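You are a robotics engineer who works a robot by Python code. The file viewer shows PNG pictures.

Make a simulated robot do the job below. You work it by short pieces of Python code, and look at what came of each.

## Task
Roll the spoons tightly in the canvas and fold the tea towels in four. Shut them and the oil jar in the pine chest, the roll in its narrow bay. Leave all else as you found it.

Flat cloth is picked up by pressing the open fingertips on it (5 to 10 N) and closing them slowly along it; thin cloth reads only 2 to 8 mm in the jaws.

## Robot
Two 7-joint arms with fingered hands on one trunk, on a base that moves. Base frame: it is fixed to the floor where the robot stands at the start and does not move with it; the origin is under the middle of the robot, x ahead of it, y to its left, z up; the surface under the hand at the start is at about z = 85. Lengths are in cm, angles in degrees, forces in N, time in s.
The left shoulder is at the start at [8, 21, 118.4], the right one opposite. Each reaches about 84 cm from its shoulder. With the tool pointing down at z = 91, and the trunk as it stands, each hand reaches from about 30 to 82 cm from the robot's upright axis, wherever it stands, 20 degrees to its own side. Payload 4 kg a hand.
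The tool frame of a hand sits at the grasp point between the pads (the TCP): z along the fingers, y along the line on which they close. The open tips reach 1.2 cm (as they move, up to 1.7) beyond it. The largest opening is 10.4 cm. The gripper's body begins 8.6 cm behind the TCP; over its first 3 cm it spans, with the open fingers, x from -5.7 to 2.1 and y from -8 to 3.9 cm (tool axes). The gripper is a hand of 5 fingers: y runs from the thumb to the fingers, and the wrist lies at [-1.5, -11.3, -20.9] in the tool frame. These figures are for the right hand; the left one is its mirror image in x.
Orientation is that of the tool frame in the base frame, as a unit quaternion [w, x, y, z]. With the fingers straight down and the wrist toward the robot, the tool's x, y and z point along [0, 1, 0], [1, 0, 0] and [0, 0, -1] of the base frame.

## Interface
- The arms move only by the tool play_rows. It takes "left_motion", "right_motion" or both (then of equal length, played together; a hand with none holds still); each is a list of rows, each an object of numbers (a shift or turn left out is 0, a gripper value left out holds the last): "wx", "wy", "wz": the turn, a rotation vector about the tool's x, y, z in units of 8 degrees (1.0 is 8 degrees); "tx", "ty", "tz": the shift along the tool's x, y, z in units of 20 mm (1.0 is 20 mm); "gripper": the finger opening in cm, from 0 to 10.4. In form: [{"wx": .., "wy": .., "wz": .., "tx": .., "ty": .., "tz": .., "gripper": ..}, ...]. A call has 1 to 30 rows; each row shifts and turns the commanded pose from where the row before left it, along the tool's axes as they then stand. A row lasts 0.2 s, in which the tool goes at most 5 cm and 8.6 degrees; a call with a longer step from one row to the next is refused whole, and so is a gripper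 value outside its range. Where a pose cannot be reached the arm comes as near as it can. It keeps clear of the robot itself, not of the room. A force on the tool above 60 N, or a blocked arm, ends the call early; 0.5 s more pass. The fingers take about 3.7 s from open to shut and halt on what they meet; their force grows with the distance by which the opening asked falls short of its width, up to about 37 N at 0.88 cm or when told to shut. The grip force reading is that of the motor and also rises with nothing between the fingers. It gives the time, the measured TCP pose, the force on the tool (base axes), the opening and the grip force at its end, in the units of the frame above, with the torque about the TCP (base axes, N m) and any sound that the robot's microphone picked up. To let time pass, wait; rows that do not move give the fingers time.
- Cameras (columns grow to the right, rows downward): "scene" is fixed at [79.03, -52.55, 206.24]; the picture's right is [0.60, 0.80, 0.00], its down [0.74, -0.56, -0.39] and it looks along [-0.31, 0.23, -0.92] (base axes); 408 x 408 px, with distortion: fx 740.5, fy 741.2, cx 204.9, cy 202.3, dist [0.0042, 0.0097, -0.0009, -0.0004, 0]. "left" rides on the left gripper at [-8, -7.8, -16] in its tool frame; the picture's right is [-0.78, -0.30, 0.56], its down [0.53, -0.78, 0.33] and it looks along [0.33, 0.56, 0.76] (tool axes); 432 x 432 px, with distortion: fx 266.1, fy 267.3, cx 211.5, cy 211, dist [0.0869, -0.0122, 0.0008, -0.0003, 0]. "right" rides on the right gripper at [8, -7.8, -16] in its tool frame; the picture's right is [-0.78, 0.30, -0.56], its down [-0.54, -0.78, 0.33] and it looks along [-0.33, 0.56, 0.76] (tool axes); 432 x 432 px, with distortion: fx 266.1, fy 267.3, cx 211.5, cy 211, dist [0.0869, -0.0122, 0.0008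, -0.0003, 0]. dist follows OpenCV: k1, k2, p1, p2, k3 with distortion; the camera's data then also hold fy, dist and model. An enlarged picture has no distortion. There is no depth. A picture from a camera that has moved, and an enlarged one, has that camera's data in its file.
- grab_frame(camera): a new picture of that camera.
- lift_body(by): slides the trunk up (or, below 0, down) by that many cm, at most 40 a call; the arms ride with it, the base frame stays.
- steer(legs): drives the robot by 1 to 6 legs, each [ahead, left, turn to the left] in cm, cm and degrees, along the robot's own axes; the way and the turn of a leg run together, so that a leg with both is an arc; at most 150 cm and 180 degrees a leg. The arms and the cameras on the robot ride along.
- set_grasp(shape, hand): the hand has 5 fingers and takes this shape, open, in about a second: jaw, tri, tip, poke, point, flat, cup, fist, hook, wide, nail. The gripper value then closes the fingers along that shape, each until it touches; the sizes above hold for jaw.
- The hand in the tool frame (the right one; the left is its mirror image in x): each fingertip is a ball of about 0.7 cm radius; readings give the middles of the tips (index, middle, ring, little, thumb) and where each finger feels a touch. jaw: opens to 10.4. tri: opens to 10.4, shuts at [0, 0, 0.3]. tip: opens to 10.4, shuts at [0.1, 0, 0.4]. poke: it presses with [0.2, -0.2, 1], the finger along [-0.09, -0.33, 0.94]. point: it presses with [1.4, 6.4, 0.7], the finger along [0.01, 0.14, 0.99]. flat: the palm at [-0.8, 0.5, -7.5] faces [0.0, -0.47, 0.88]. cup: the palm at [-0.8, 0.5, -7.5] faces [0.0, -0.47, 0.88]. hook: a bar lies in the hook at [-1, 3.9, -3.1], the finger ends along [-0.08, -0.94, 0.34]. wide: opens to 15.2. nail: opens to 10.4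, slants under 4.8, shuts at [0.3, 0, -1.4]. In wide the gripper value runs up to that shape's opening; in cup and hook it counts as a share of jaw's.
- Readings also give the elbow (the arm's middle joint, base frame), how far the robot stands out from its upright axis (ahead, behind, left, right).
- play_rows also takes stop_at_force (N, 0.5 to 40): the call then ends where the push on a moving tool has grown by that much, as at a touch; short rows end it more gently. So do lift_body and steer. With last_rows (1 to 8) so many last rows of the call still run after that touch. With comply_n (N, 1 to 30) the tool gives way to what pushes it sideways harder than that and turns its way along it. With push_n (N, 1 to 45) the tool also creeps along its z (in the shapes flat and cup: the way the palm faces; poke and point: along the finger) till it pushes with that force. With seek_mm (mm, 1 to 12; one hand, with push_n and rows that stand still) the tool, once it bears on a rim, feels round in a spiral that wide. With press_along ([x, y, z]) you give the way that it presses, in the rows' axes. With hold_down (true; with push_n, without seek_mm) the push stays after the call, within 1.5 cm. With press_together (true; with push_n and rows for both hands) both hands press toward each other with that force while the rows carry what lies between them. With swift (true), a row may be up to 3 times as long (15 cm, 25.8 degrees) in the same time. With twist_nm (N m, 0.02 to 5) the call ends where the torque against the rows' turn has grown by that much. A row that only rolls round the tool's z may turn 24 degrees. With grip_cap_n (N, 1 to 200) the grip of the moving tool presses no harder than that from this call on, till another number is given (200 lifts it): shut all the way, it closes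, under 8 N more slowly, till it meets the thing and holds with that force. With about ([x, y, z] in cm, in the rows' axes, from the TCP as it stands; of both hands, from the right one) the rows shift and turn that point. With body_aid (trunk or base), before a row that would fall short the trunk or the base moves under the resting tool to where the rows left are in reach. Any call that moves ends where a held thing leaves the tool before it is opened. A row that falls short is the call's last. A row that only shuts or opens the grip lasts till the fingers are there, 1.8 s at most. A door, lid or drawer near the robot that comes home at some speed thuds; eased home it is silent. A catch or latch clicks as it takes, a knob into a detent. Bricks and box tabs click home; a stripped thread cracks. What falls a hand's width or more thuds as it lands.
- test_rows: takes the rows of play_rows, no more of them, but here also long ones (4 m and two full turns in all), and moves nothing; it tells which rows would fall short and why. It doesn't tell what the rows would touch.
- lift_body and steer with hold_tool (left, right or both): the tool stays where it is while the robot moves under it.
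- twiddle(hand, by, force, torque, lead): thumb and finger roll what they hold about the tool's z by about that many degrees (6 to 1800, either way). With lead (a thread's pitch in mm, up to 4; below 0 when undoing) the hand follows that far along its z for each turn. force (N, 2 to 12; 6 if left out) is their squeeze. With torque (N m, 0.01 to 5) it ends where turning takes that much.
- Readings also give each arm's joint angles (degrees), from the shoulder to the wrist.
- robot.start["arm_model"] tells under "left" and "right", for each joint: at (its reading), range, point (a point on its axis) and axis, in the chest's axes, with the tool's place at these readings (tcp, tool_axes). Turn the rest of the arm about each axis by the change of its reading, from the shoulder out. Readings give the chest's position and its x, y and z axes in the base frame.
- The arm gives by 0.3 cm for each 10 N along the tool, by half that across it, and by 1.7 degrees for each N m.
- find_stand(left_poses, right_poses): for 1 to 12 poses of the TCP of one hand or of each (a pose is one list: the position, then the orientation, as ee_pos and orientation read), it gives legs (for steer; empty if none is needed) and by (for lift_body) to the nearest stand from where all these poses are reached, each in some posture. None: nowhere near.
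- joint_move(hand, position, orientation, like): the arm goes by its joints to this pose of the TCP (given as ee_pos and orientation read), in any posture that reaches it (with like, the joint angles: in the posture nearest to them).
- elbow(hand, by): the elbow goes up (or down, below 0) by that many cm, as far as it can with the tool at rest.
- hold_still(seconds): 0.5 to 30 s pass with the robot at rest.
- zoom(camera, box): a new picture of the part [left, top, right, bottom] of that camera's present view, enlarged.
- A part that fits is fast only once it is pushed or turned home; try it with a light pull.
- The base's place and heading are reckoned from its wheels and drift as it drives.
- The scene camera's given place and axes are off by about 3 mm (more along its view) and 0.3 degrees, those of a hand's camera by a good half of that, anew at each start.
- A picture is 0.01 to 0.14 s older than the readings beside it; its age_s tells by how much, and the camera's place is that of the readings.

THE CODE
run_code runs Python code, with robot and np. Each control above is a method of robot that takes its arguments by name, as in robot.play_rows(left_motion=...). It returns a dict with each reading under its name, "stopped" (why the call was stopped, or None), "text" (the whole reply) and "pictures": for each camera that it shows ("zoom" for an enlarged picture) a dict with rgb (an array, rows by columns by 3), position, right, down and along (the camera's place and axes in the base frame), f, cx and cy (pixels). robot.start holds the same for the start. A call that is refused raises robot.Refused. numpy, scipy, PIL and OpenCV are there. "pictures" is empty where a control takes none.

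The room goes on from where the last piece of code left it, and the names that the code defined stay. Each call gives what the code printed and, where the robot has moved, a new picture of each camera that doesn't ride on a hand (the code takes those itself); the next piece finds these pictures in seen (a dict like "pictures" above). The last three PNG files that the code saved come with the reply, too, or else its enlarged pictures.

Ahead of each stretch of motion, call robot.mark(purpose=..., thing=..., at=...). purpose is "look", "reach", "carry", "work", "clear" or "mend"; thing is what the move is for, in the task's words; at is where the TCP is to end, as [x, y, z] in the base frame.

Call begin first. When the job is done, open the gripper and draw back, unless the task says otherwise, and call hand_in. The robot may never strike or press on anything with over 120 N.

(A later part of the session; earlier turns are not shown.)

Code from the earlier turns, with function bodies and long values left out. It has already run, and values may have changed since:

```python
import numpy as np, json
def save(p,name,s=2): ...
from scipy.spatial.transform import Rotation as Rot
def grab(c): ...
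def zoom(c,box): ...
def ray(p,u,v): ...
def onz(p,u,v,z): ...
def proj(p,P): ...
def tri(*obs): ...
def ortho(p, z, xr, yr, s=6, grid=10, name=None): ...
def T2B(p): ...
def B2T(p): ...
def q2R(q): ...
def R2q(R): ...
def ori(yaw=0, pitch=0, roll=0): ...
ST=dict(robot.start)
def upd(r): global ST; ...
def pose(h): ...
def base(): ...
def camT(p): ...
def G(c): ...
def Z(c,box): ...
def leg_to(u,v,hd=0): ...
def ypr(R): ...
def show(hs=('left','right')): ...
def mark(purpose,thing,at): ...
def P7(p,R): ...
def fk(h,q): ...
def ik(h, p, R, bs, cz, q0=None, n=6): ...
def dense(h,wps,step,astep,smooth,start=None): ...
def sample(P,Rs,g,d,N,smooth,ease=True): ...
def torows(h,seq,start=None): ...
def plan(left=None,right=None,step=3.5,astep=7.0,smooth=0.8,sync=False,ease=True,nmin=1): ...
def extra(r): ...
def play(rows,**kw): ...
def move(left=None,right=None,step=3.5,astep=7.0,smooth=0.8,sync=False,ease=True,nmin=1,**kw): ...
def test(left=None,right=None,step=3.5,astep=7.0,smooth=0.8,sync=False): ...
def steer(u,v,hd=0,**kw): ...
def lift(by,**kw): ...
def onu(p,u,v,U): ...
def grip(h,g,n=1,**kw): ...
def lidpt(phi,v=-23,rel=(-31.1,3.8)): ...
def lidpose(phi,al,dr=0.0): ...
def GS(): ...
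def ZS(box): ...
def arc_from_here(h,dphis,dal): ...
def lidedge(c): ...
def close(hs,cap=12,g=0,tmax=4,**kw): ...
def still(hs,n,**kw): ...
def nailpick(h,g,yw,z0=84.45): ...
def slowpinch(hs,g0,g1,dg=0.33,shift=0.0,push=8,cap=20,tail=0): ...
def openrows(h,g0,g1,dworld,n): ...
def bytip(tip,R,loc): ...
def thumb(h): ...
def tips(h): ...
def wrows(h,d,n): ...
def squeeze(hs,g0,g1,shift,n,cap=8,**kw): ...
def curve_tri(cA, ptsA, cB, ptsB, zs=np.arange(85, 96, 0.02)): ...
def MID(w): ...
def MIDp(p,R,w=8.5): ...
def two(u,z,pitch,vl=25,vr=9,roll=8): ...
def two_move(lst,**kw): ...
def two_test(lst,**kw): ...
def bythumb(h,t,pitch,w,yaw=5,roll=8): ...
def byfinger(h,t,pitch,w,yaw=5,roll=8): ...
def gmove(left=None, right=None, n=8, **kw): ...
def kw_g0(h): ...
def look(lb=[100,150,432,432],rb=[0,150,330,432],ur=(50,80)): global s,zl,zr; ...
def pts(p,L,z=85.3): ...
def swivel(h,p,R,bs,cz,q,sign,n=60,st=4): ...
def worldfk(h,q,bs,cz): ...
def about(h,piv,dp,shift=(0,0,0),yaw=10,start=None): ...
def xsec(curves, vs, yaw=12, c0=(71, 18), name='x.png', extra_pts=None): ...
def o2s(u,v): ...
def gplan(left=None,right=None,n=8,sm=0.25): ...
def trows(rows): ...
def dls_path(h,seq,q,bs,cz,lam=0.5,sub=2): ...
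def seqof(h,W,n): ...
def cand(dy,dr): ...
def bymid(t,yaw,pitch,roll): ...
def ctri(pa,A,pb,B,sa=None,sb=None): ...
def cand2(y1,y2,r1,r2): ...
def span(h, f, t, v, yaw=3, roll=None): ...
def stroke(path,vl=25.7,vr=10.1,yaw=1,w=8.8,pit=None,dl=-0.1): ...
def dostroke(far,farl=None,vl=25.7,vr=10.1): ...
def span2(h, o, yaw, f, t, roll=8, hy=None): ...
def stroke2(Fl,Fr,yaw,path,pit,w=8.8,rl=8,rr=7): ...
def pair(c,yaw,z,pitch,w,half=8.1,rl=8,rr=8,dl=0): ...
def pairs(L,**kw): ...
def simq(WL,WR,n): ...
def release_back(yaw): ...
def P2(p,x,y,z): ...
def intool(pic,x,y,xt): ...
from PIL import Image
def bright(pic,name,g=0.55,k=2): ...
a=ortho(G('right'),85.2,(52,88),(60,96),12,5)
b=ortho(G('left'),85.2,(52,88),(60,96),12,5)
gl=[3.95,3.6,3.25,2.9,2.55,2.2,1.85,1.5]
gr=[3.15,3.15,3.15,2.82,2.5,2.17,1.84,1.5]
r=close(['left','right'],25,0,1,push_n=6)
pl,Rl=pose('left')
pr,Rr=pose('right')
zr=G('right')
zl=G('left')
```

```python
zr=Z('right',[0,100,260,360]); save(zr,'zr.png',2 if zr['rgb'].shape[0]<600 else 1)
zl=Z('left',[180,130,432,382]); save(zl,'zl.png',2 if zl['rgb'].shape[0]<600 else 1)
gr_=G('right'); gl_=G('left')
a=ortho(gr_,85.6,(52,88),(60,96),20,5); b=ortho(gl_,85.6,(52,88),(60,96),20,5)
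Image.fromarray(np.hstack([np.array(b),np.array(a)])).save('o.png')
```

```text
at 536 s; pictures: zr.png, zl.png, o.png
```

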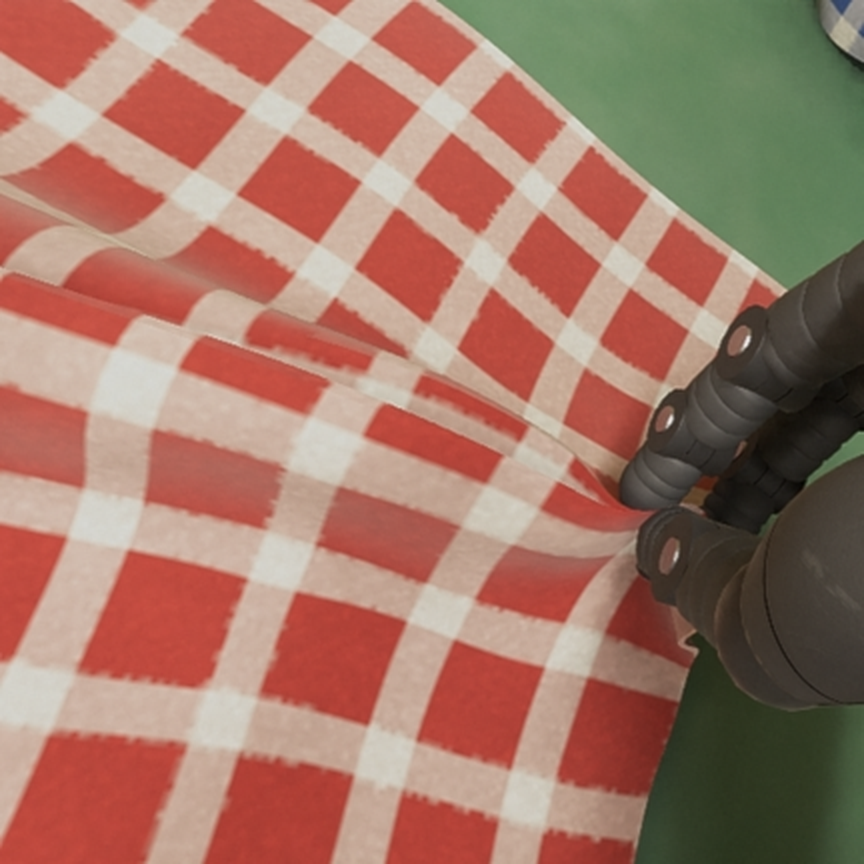

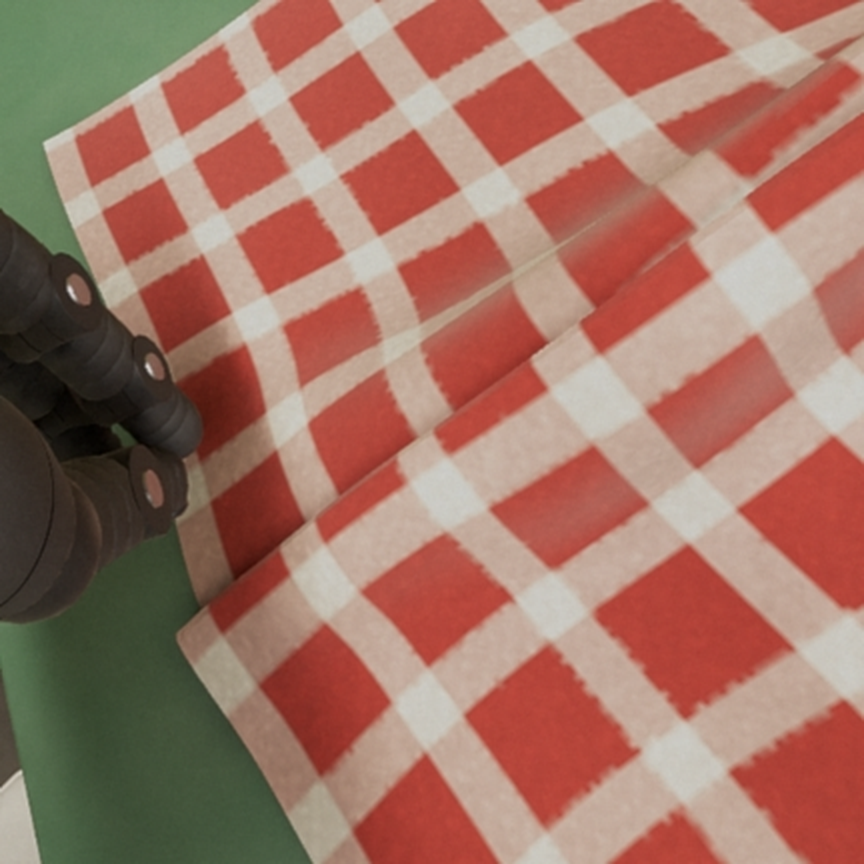

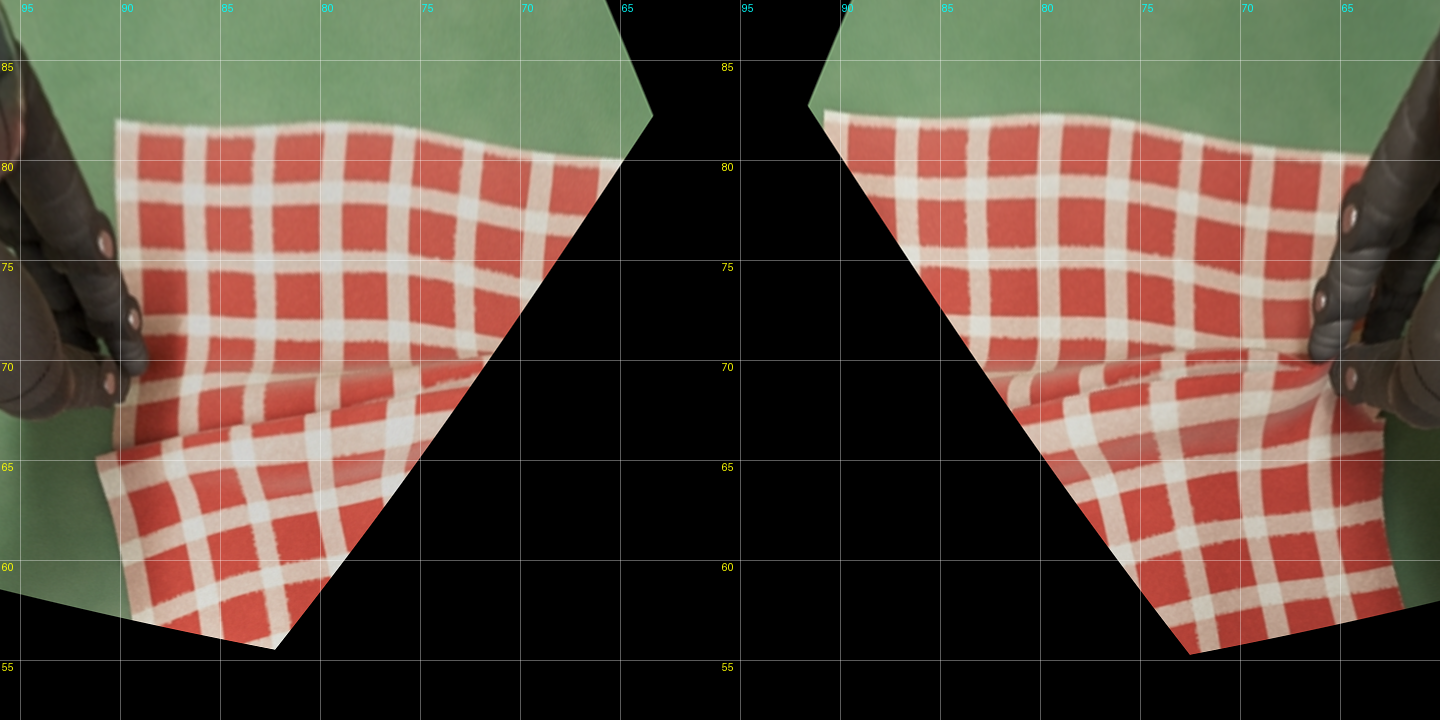

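```python
def pinch(hs,g0,push=7,dg=0.4,cap=25,shift=0.0):
    hs=[hs] if isinstance(hs,str) else hs
    for att in range(4):
        g={h:min(g0,max(ST[h+'_width'],0.0)) for h in hs}
        n=int(np.ceil(max(max(g.values())-1.2,0)/dg))
        rows={h+'_motion':[dict(gripper=round(float(x),2),ty=0.002*(-1)**i+shift*(g[h]-1.2)/max(n,1)/4) for i,x in enumerate(np.linspace(g[h],min(1.2,g[h]),n+1)[1:])]+[dict(gripper=0)] for h in hs}
        r=upd(robot.play_rows(**rows,push_n=push,grip_cap_n=cap)); extra(r)
        if not r['stopped'] or max(ST[h+'_width'] for h in hs)<0.9: break
    return r
pl=np.array([65.3,87.6,86.6])
mark('mend','red tea towel',pl)
W=[(np.array([66.0,87.9,90.5]),ori(3,2,-5),4.0),(np.array([65.3,87.6,89.3]),ori(5,2,-5),5.3),(pl,ori(5,2,-5),5.3)]
rows=gplan(W,None,11)
if trows(rows):
    play(rows); still('left',3,push_n=7); show(['left']); print(tips('left'))
    zl=Z('left',[160,170,380,390]); save(zl,'zl0.png',1)
    pinch('left',5.3); show(); print(tips('left'))
    zl=Z('left',[160,170,380,390]); save(zl,'zl.png',2 if zl['rgb'].shape[0]<600 else 1)
```

```text
| left joints allow a turn about the tool's z of: [60.0, -140.0]
  | left joints allow a turn about the tool's z of: [60.0, -140.0]
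left p [65.23 87.59 86.32] ypr [ 4.9  1.9 -4.9] F [-1.2  0.1  2.3] w 5.23 gf 0.0 elb [ 37. 115. 110.] J [48.9, 42.4, -105.7, 92.5, 5.3, -60.8, 73.5]
base [16.3  77.77 -0.52] chest z 131.49 t 539.6 stopped None
[[68.62 87.31 86.15]
 [68.66 89.01 85.92]
 [68.37 90.62 86.14]
 [68.39 92.28 87.28]
 [61.89 87.28 85.88]]
  | left joints allow a turn about the tool's z of: [60.0, -140.0]
left p [65.35 87.54 86.09] ypr [ 4.8  2.2 -5. ] F [-0.7 -2.4  7.5] w 0.85 gf 24.6 elb [ 37. 115. 110.] J [48.8, 42.0, -105.5, 91.9, 4.8, -60.2, 73.4]
right p [66.72 66.67 91.15] ypr [0.  1.2 5. ] F [-1.   0.5 -0.2] w 0.17 gf 25.1 elb [ 28.  53. 102.] J [19.7, 12.2, -38.5, 95.9, -1.3, -67.8, 22.0]
base [16.29 77.77 -0.52] chest z 131.49 t 545.9 stopped None
[[66.59 86.93 85.88]
 [66.29 88.7  85.81]
 [66.02 90.34 85.75]
 [65.93 91.99 86.98]
 [65.19 87.4  86.11]]
at 546 s; pictures: scene, zl0.png, zl.png
```

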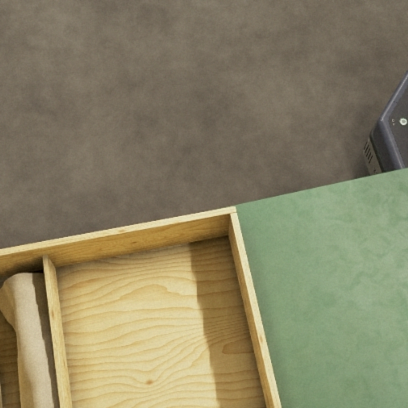

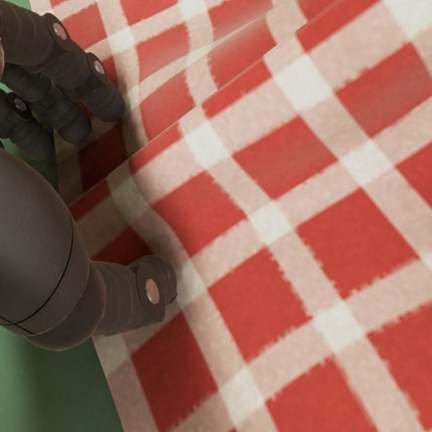

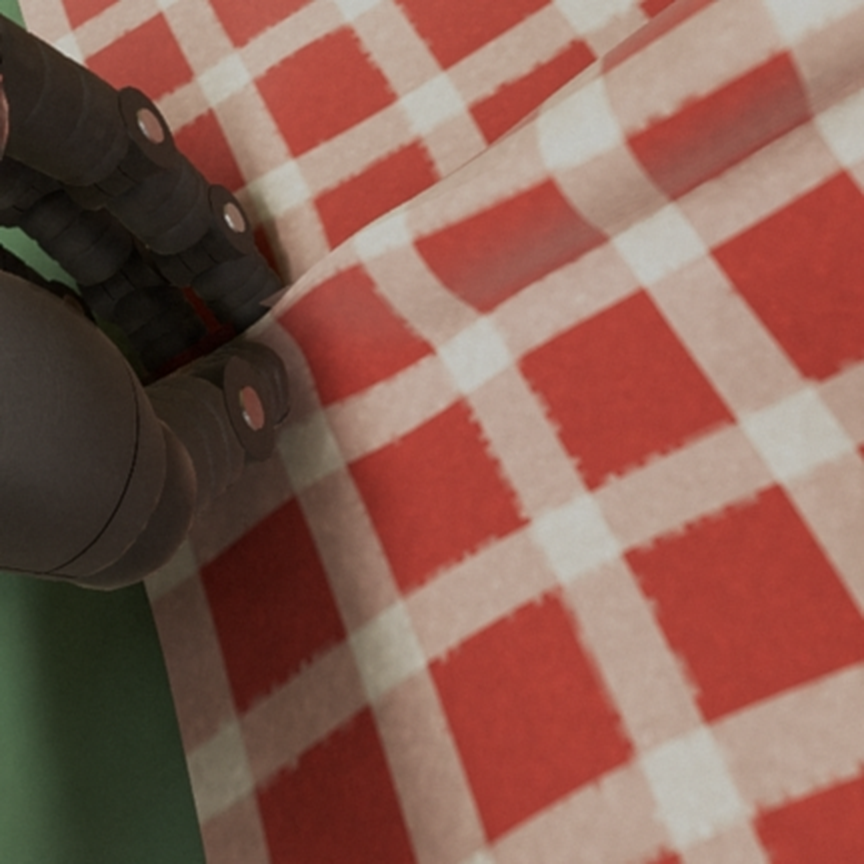

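```python
mark('work','red tea towel',(66,66.6,106))
move([(np.array([65.8,88.2,92.0]),ori(2,2,-5)),(np.array([66,88.6,106.0]),ori(0,0,-5))],[(np.array([66.4,66.7,93.0]),ori(0,1,5)),(np.array([66,66.7,106.0]),ori(0,0,5))],step=2.5,sync=True); show()
zr=G('right'); zl=G('left'); save(zr,'r.png'); save(zl,'l.png')
```

```text
| left joints allow a turn about the tool's z of: [210.0, -120.0] / right joints allow a turn about the tool's z of: [40.0, -210.0]
left p [ 66.02  88.58 105.74] ypr [ 0.2  0.1 -5. ] F [ 0.8 -1.9  0. ] w 0.41 gf 24.7 elb [ 43. 118. 118.] J [43.7, 63.5, -82.7, 110.2, 36.4, -82.9, 61.7]
right p [ 65.95  66.81 105.97] ypr [-0.1  0.3  5.1] F [-1.1  0.6  0. ] w 0.17 gf 25.0 elb [ 37.  52. 105.] J [13.9, 30.5, -34.1, 109.6, 7.5, -98.0, 26.8]
base [16.3  77.77 -0.52] chest z 131.53 t 548.3 stopped None
at 549 s; pictures: scene, r.png, l.png
```

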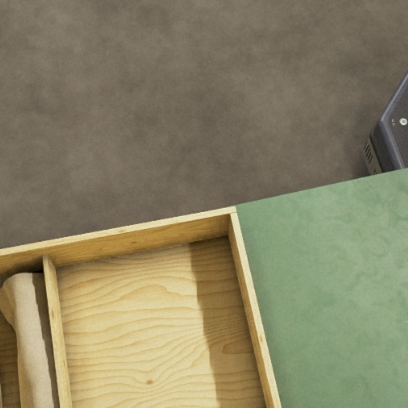

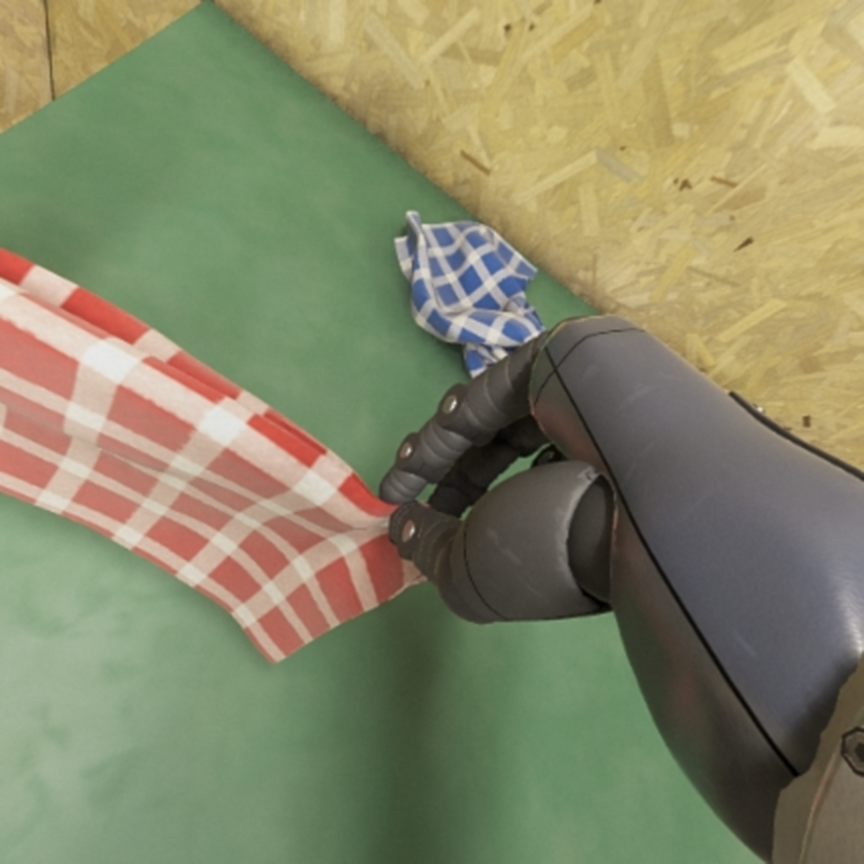

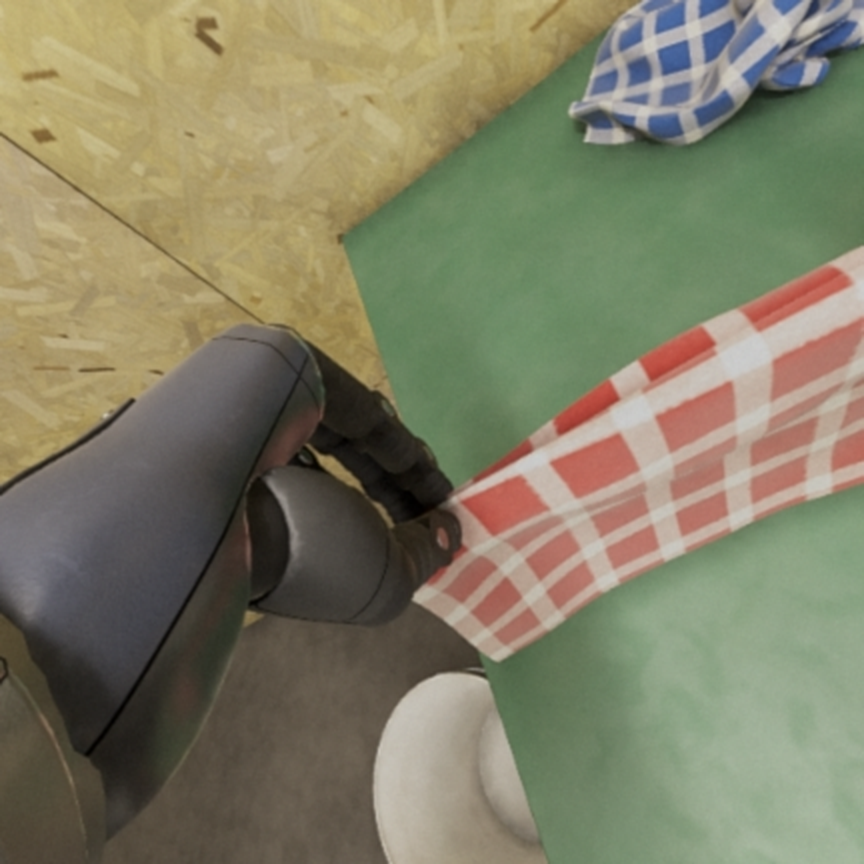

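```python
mark('carry','red tea towel',(68,8,106))
steer(18,19,0); show()
s=GS(); zs=ZS([270,220,408,358]); save(zs,'zs.png')
zr=G('right'); zl=G('left'); save(zr,'r.png'); save(zl,'l.png')
YB=(zr,zl)
```

```text
left p [ 68.16  30.54 105.73] ypr [ 1.  -0.4 -5. ] F [-0.8 -0.1  0.7] w 0.41 gf 25.0 elb [ 44.  60. 118.] J [43.5, 63.7, -82.4, 109.9, 37.1, -83.2, 61.4]
right p [ 68.49   8.73 105.97] ypr [0.9 0.4 5.1] F [ 0.6  1.4 -0.3] w 0.17 gf 25.2 elb [ 40.  -7. 105.] J [13.9, 30.5, -34.1, 109.5, 7.5, -98.0, 26.8]
base [18.65 18.78  0.18] chest z 131.53 t 552.7 stopped None
at 554 s; pictures: scene, zs.png, r.png, l.png
```

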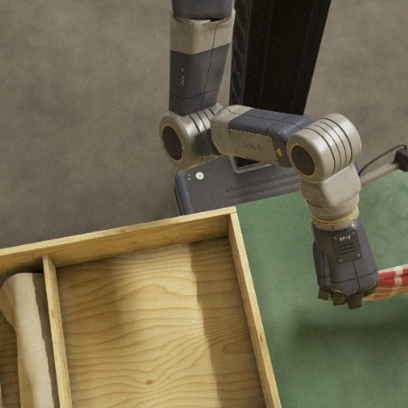

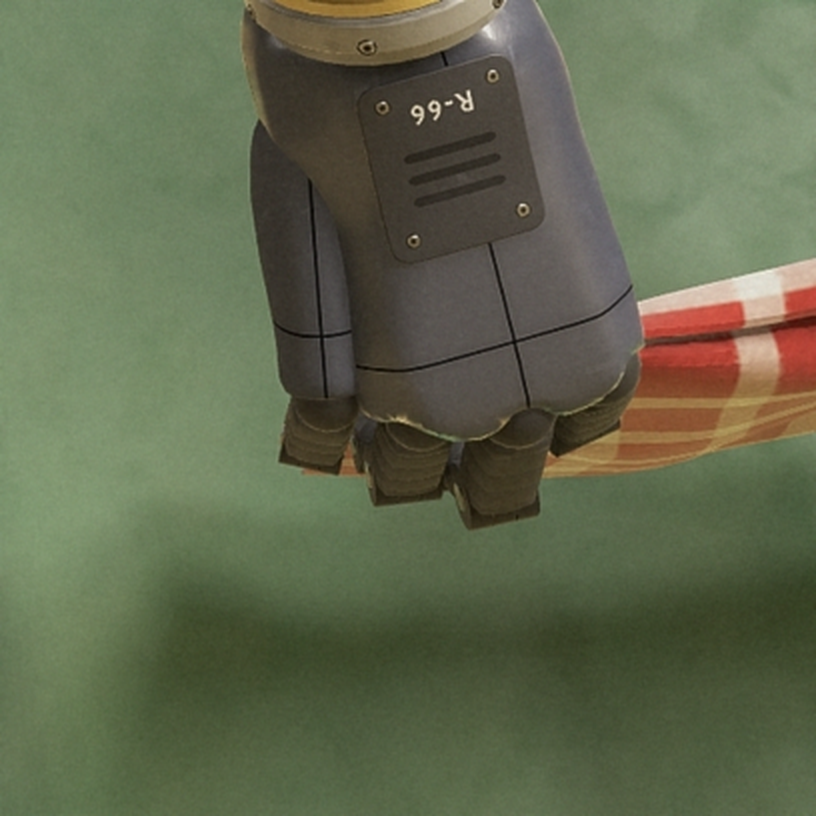

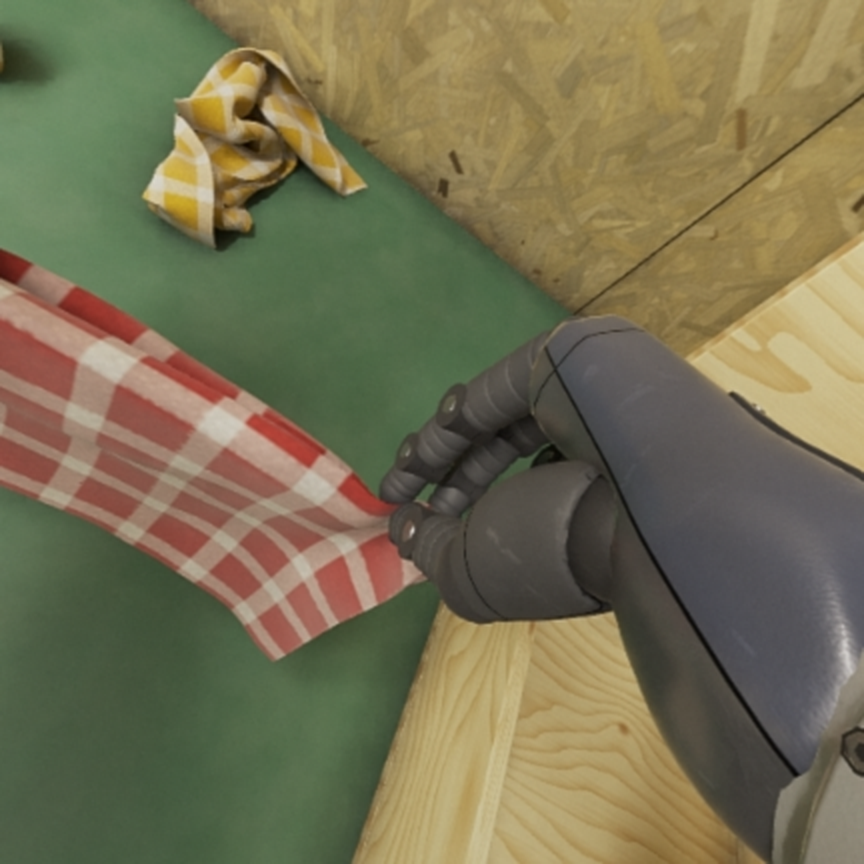

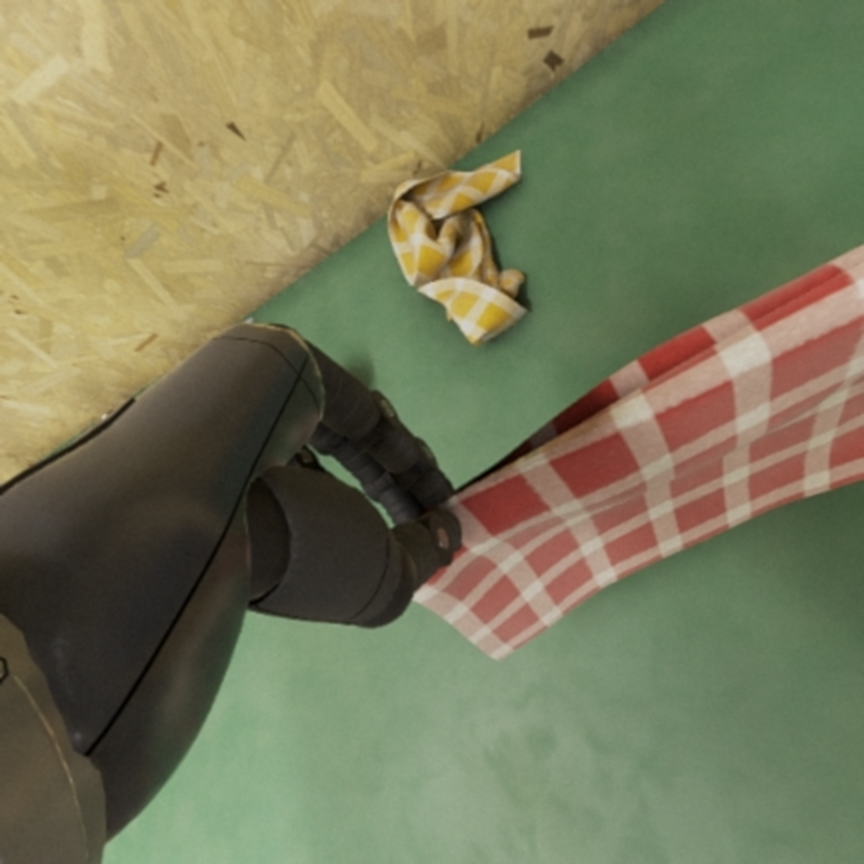

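```python
def two(u,z,pit,vc=21.5,s=21.9,roll=5,yaw=0):
    d=Rot.from_euler('z',yaw,degrees=True).apply([0,s/2,0])
    c=np.array([u,vc,z],float)
    return (c+d,ori(yaw,pit,-roll)),(c-d,ori(yaw,pit,roll))
P=[(75,104.5,3),(78.5,101.8,6),(77,99.5,9),(72,95.5,15),(66,91,21),(62,88.2,25),(59.5,87.2,26)]
WL=[two(*x)[0] for x in P]; WR=[two(*x)[1] for x in P]
simq([w+(0,) for w in WL],[w+(0,) for w in WR],21)
rows=plan(WL,WR,step=1.8,astep=4,sync=True); print(len(rows['left_motion']))
mark('work','red tea towel',WR[-1][0])
if trows(rows):
    play(rows); show()
    zr=G('right'); zl=G('left'); save(zr,'r.png'); save(zl,'l.png')
    s=GS(); ortho(s,85.6,(50,85),(-5,30),20,5,'o.png')
```

```text
left
[[  42.   64.  -81.   96.   37.  -71.   54.]
 [  39.   62.  -83.   88.   32.  -63.   53.]
 [  43.   57.  -87.   92.   24.  -60.   56.]
 [  56.   45. -100.  101.    4.  -55.   62.]
 [  79.   36. -124.  105.  -22.  -47.   71.]
 [  93.   35. -142.  103.  -43.  -43.   87.]
 [  98.   37. -150.  104.  -52.  -44.   94.]]
right
[[ 10.  36. -34.  94.   7. -86.  29.]
 [ 10.  36. -34.  86.   6. -76.  28.]
 [ 12.  29. -36.  90.   1. -70.  29.]
 [ 17.  11. -39.  99. -10. -58.  28.]
 [ 20. -11. -37. 102. -22. -37.  24.]
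 [ 21. -24. -33. 101. -30. -20.  25.]
 [ 22. -30. -31. 101. -33. -13.  25.]]
21
  | left joints allow a turn about the tool's z of: [170.0, 0.0] / right joints allow a turn about the tool's z of: [0.0, -70.0]
left p [59.49 32.48 87.24] ypr [-0.1 26.1 -5.1] F [-1.2 -2.8  2.6] w 0.4 gf 24.7 elb [ 11.  34. 107.] J [21.8, -30.1, -19.1, 103.8, 20.5, -13.9, -27.9]
right p [59.39 10.61 87.23] ypr [ 0.2 25.8  5. ] F [1.  1.1 1.1] w 0.17 gf 25.3 elb [ 11.   3. 106.] J [21.6, -30.2, -30.6, 101.8, -35.8, -13.6, 27.5]
base [18.65 18.77  0.18] chest z 131.56 t 559.3 stopped None
at 559 s; pictures: scene, r.png, l.png, o.png
```

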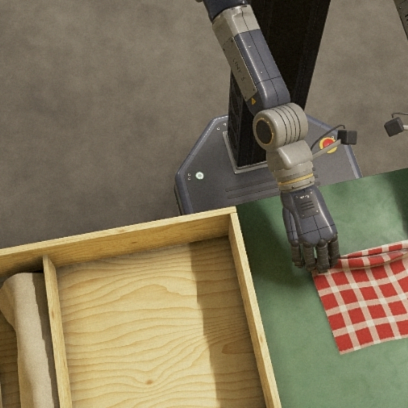

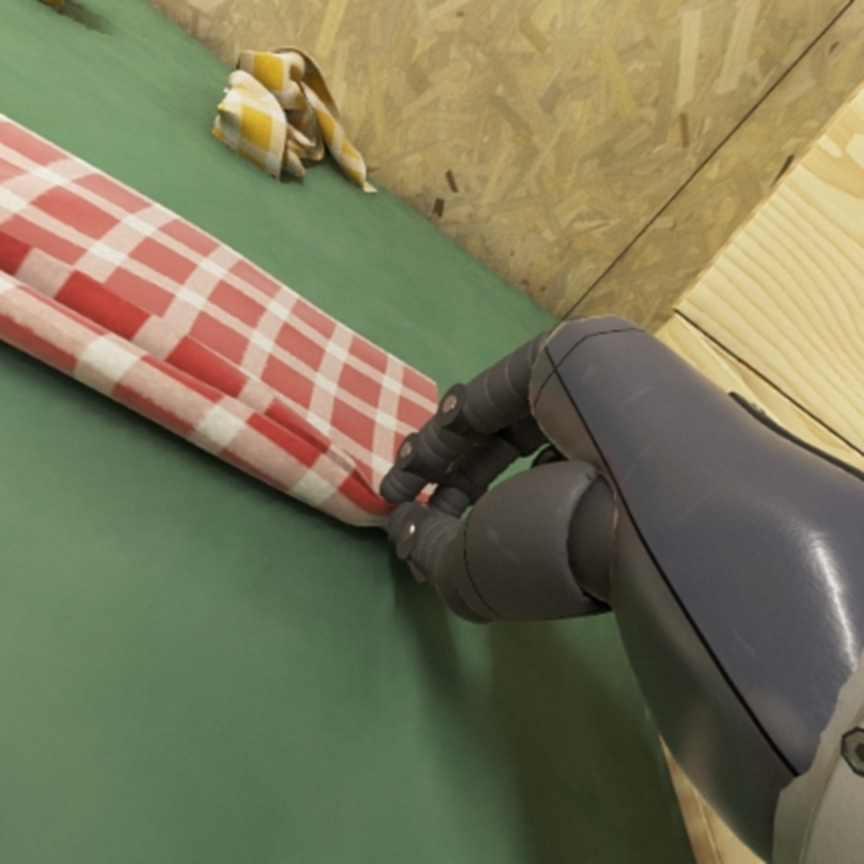

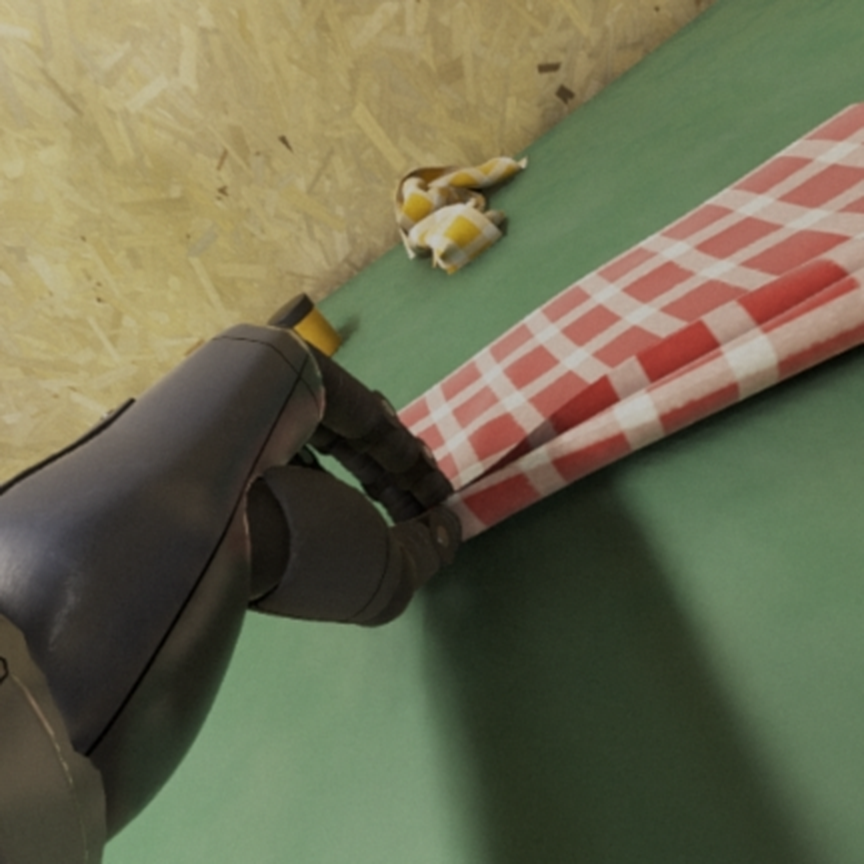

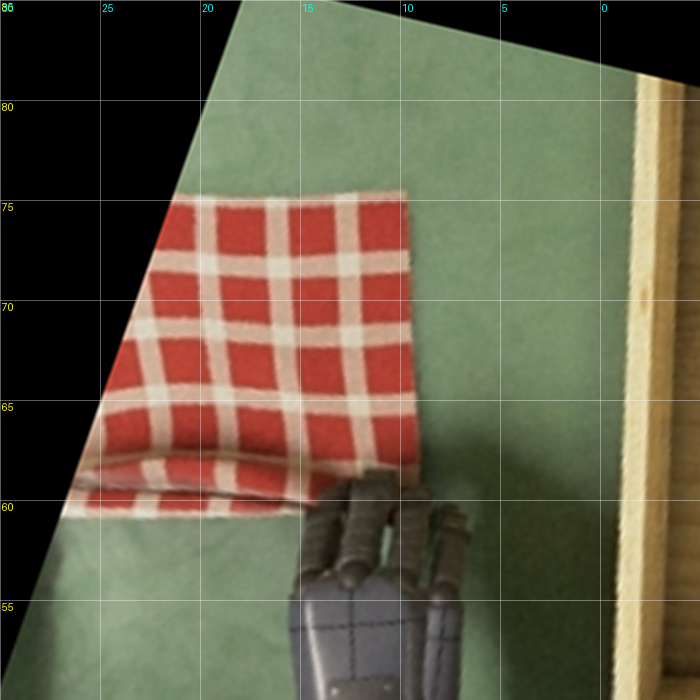

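```python
P=[(58.6,87.4,25,3.0),(56.8,88.6,22,4.0),(56.0,92.5,12,4.2),(57,98,2,4.2)]
WL=[two(*x[:3])[0]+(x[3],) for x in P]; WR=[two(*x[:3])[1]+(x[3],) for x in P]
rows=gplan(WL,WR,14)
mark('clear','red tea towel',WR[-1][0])
if trows(rows):
    play(rows); show()
    zr=G('right'); zl=G('left'); save(zr,'r.png'); save(zl,'l.png')
    s=GS(); a=ortho(s,85.8,(50,82),(2,42),14,5); b=ortho(zl,85.8,(50,82),(2,42),14,5); c=ortho(zr,85.8,(50,82),(2,42),14,5)
    Image.fromarray(np.hstack([np.array(b),np.array(c),np.array(a)])).save('o.png')
```

```text
| left joints allow a turn about the tool's z of: [240.0, -50.0] / right joints allow a turn about the tool's z of: [40.0, -250.0]
left p [57.16 32.38 97.86] ypr [-0.   1.9 -4.9] F [-1.1 -0.5  1.8] w 4.13 gf 0.0 elb [ 19.  37. 102.] J [31.6, -11.3, -39.7, 127.0, -6.2, -78.8, 5.0]
right p [57.22 10.63 97.89] ypr [-0.1  2.   5. ] F [-0.2  0.7  0.3] w 3.9 gf 0.0 elb [ 22.  -2. 102.] J [16.9, -6.5, -41.7, 124.2, -15.5, -81.2, 22.5]
base [18.65 18.77  0.18] chest z 131.48 t 563.8 stopped None
at 564 s; pictures: scene, r.png, l.png, o.png
```

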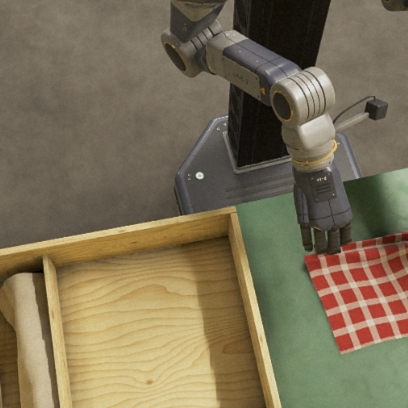

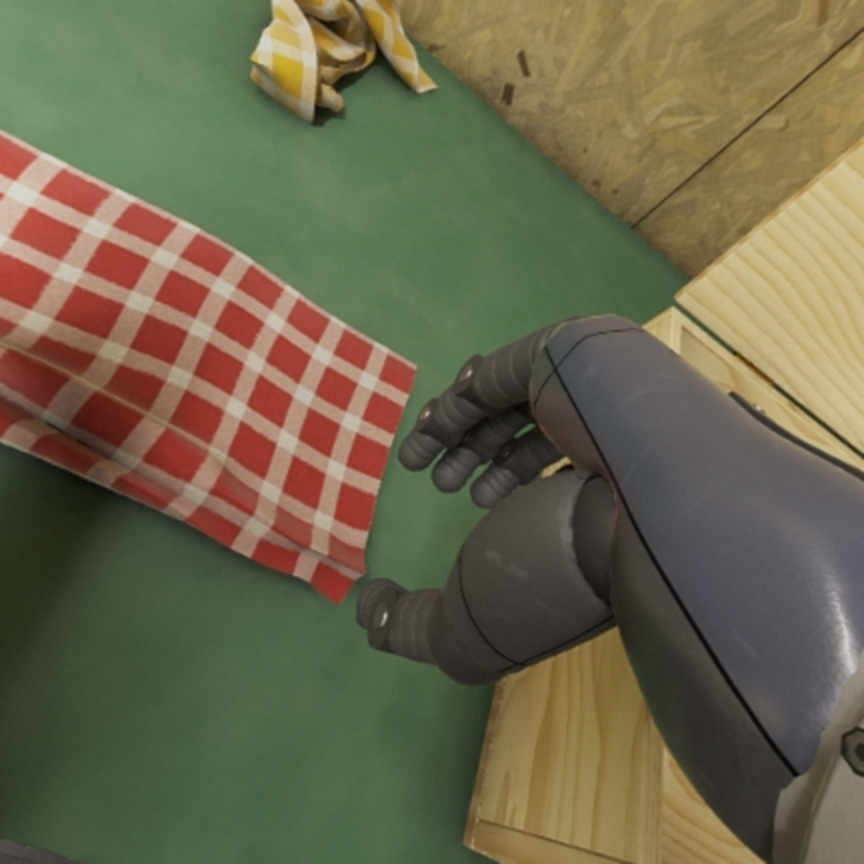

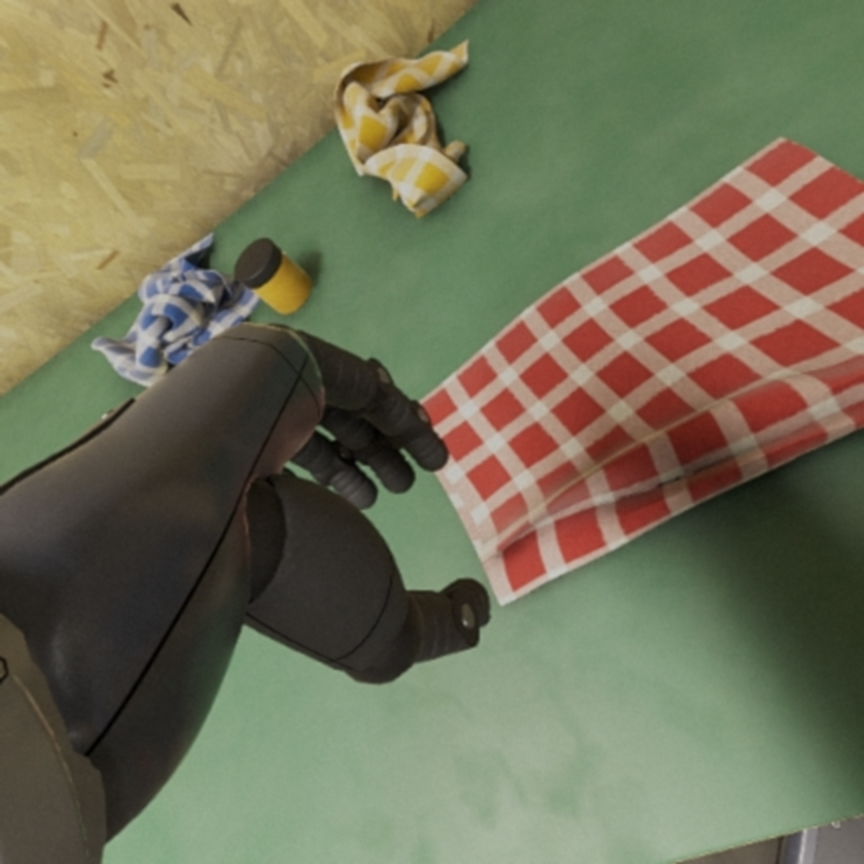

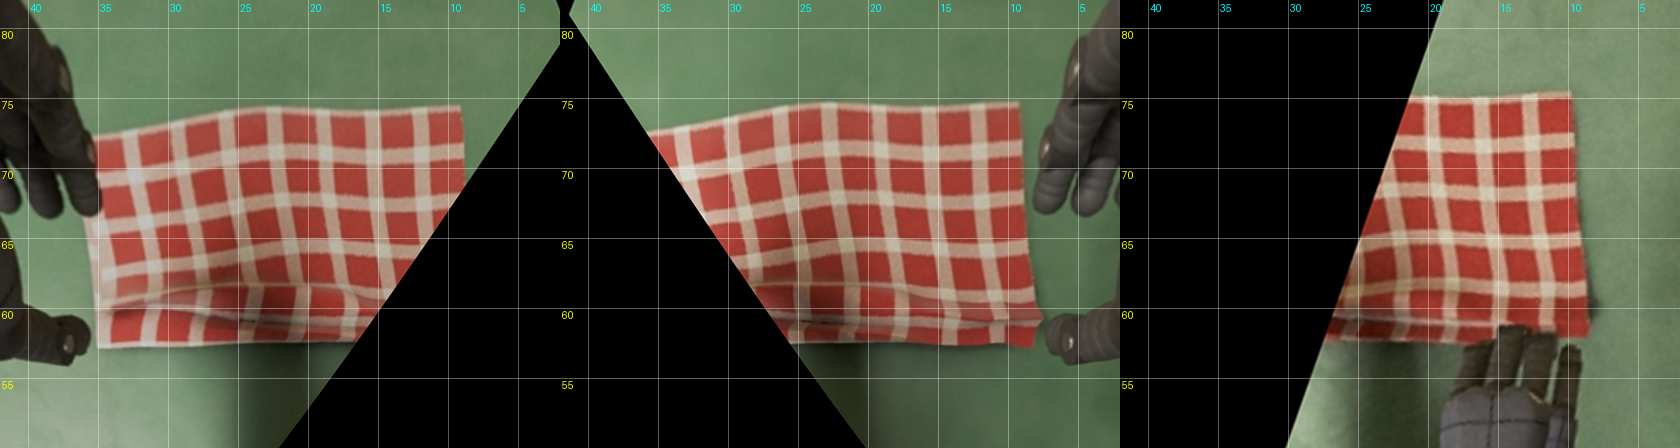

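```python
zl=Z('left',[180,60,432,312]); save(zl,'zl.png',2)
for near in ('right','left'):
    uR,uL=(59.3,70.3) if near=='right' else (70.3,59.3)
    WR=[(np.array([(57+uR)/2,12,99.]),ori(45,2,4),4),(np.array([uR,20,95.]),ori(85,2,4),4),(np.array([uR,22,86.5]),ori(90,2,4),4)]
    WL=[(np.array([(57+uL)/2,32,99.]),ori(-45,2,-4),4),(np.array([uL,24,95.]),ori(-85,2,-4),4),(np.array([uL,22,86.5]),ori(-90,2,-4),4)]
    print('near',near); simq(WL,WR,27)
    rows=plan([w[:2] for w in WL],[w[:2] for w in WR],step=3,astep=7.5,sync=True); print(len(rows['left_motion']),trows(rows))
```

```text
near right
left
[[ 34.  19. -35. 105.  39. -90. -31.]
 [ 16.  43. -39.  64.  63. -86. -63.]
 [  9.  43. -39.  47.  65. -77. -77.]]
right
[[ 23.   7. -33. 116.  28. -90. -25.]
 [ 13.  25. -39.  90.  50. -89. -50.]
 [ 10.  23. -41.  75.  51. -77. -63.]]
16 True
near left
left
[[ 36.   7. -32. 116.  34. -95. -35.]
 [ 24.  23. -40.  93.  52. -95. -57.]
 [ 22.  21. -42.  78.  52. -84. -70.]]
right
[[ 23.  19. -35. 105.  33. -86. -22.]
 [  7.  44. -37.  62.  60. -82. -58.]
 [  0.  44. -37.  43.  64. -72. -73.]]
16 True
at 564 s; pictures: scene, zl.png
```

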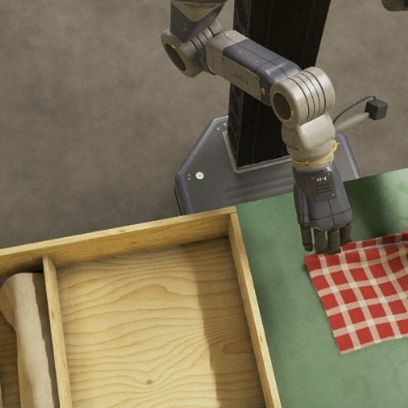

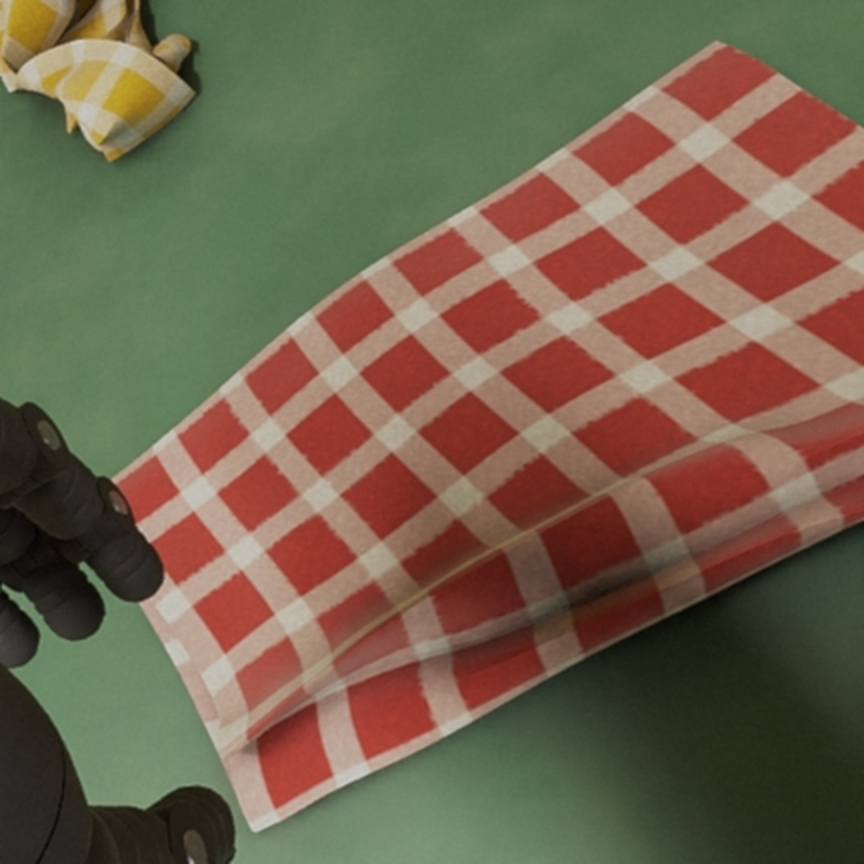

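```python
pr=np.array([59.4,21.75,87.1]); pl=np.array([70.0,22.7,86.8])
WR=[(np.array([57.5,13,99.]),ori(45,2,3),4.2),(np.array([59,20.3,94.]),ori(88,2,1),4.6),(pr,ori(94,2,1),4.6)]
WL=[(np.array([65,31,99.]),ori(-45,2,-5),4.2),(np.array([70,24.3,94.]),ori(-82,2,-6),4.6),(pl,ori(-86,2,-6),4.6)]
rows=plan(WL,WR,step=2.6,astep=7.5,sync=True); print(len(rows['left_motion']))
mark('reach','red tea towel',pr)
if trows(rows):
    play(rows); still(['left','right'],4,push_n=7); show(); print(tips('left')); print(tips('right'))
    zr=G('right'); zl=G('left'); save(zr,'r.png'); save(zl,'l.png')
```

```text
16
  | left joints allow a turn about the tool's z of: [40.0, -110.0] / right joints allow a turn about the tool's z of: [170.0, -100.0]
  | left joints allow a turn about the tool's z of: [40.0, -110.0] / right joints allow a turn about the tool's z of: [170.0, -100.0]
left p [69.86 22.71 86.37] ypr [-85.8   1.9  -5.7] F [-0.2  0.1  4.8] w 4.5 gf 0.0 elb [ 44.  45. 108.] J [11.6, 40.3, -39.3, 50.9, 63.2, -76.8, -73.2]
right p [59.32 21.7  86.39] ypr [93.9  1.6  0.9] F [ 1.5 -2.   2.3] w 4.49 gf 0.1 elb [ 36.  -5. 103.] J [9.5, 21.4, -39.4, 77.1, 49.0, -78.1, -66.9]
base [18.65 18.77  0.18] chest z 131.6 t 569.3 stopped None
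[[69.49 19.61 86.14]
 [71.17 19.73 85.92]
 [72.87 20.01 86.18]
 [74.47 19.82 87.22]
 [69.75 25.75 86.02]]
[[58.57 24.64 86.03]
 [60.13 24.77 86.08]
 [61.81 24.99 86.48]
 [63.46 25.18 87.61]
 [59.55 18.72 86.04]]
at 569 s; pictures: scene, r.png, l.png
```

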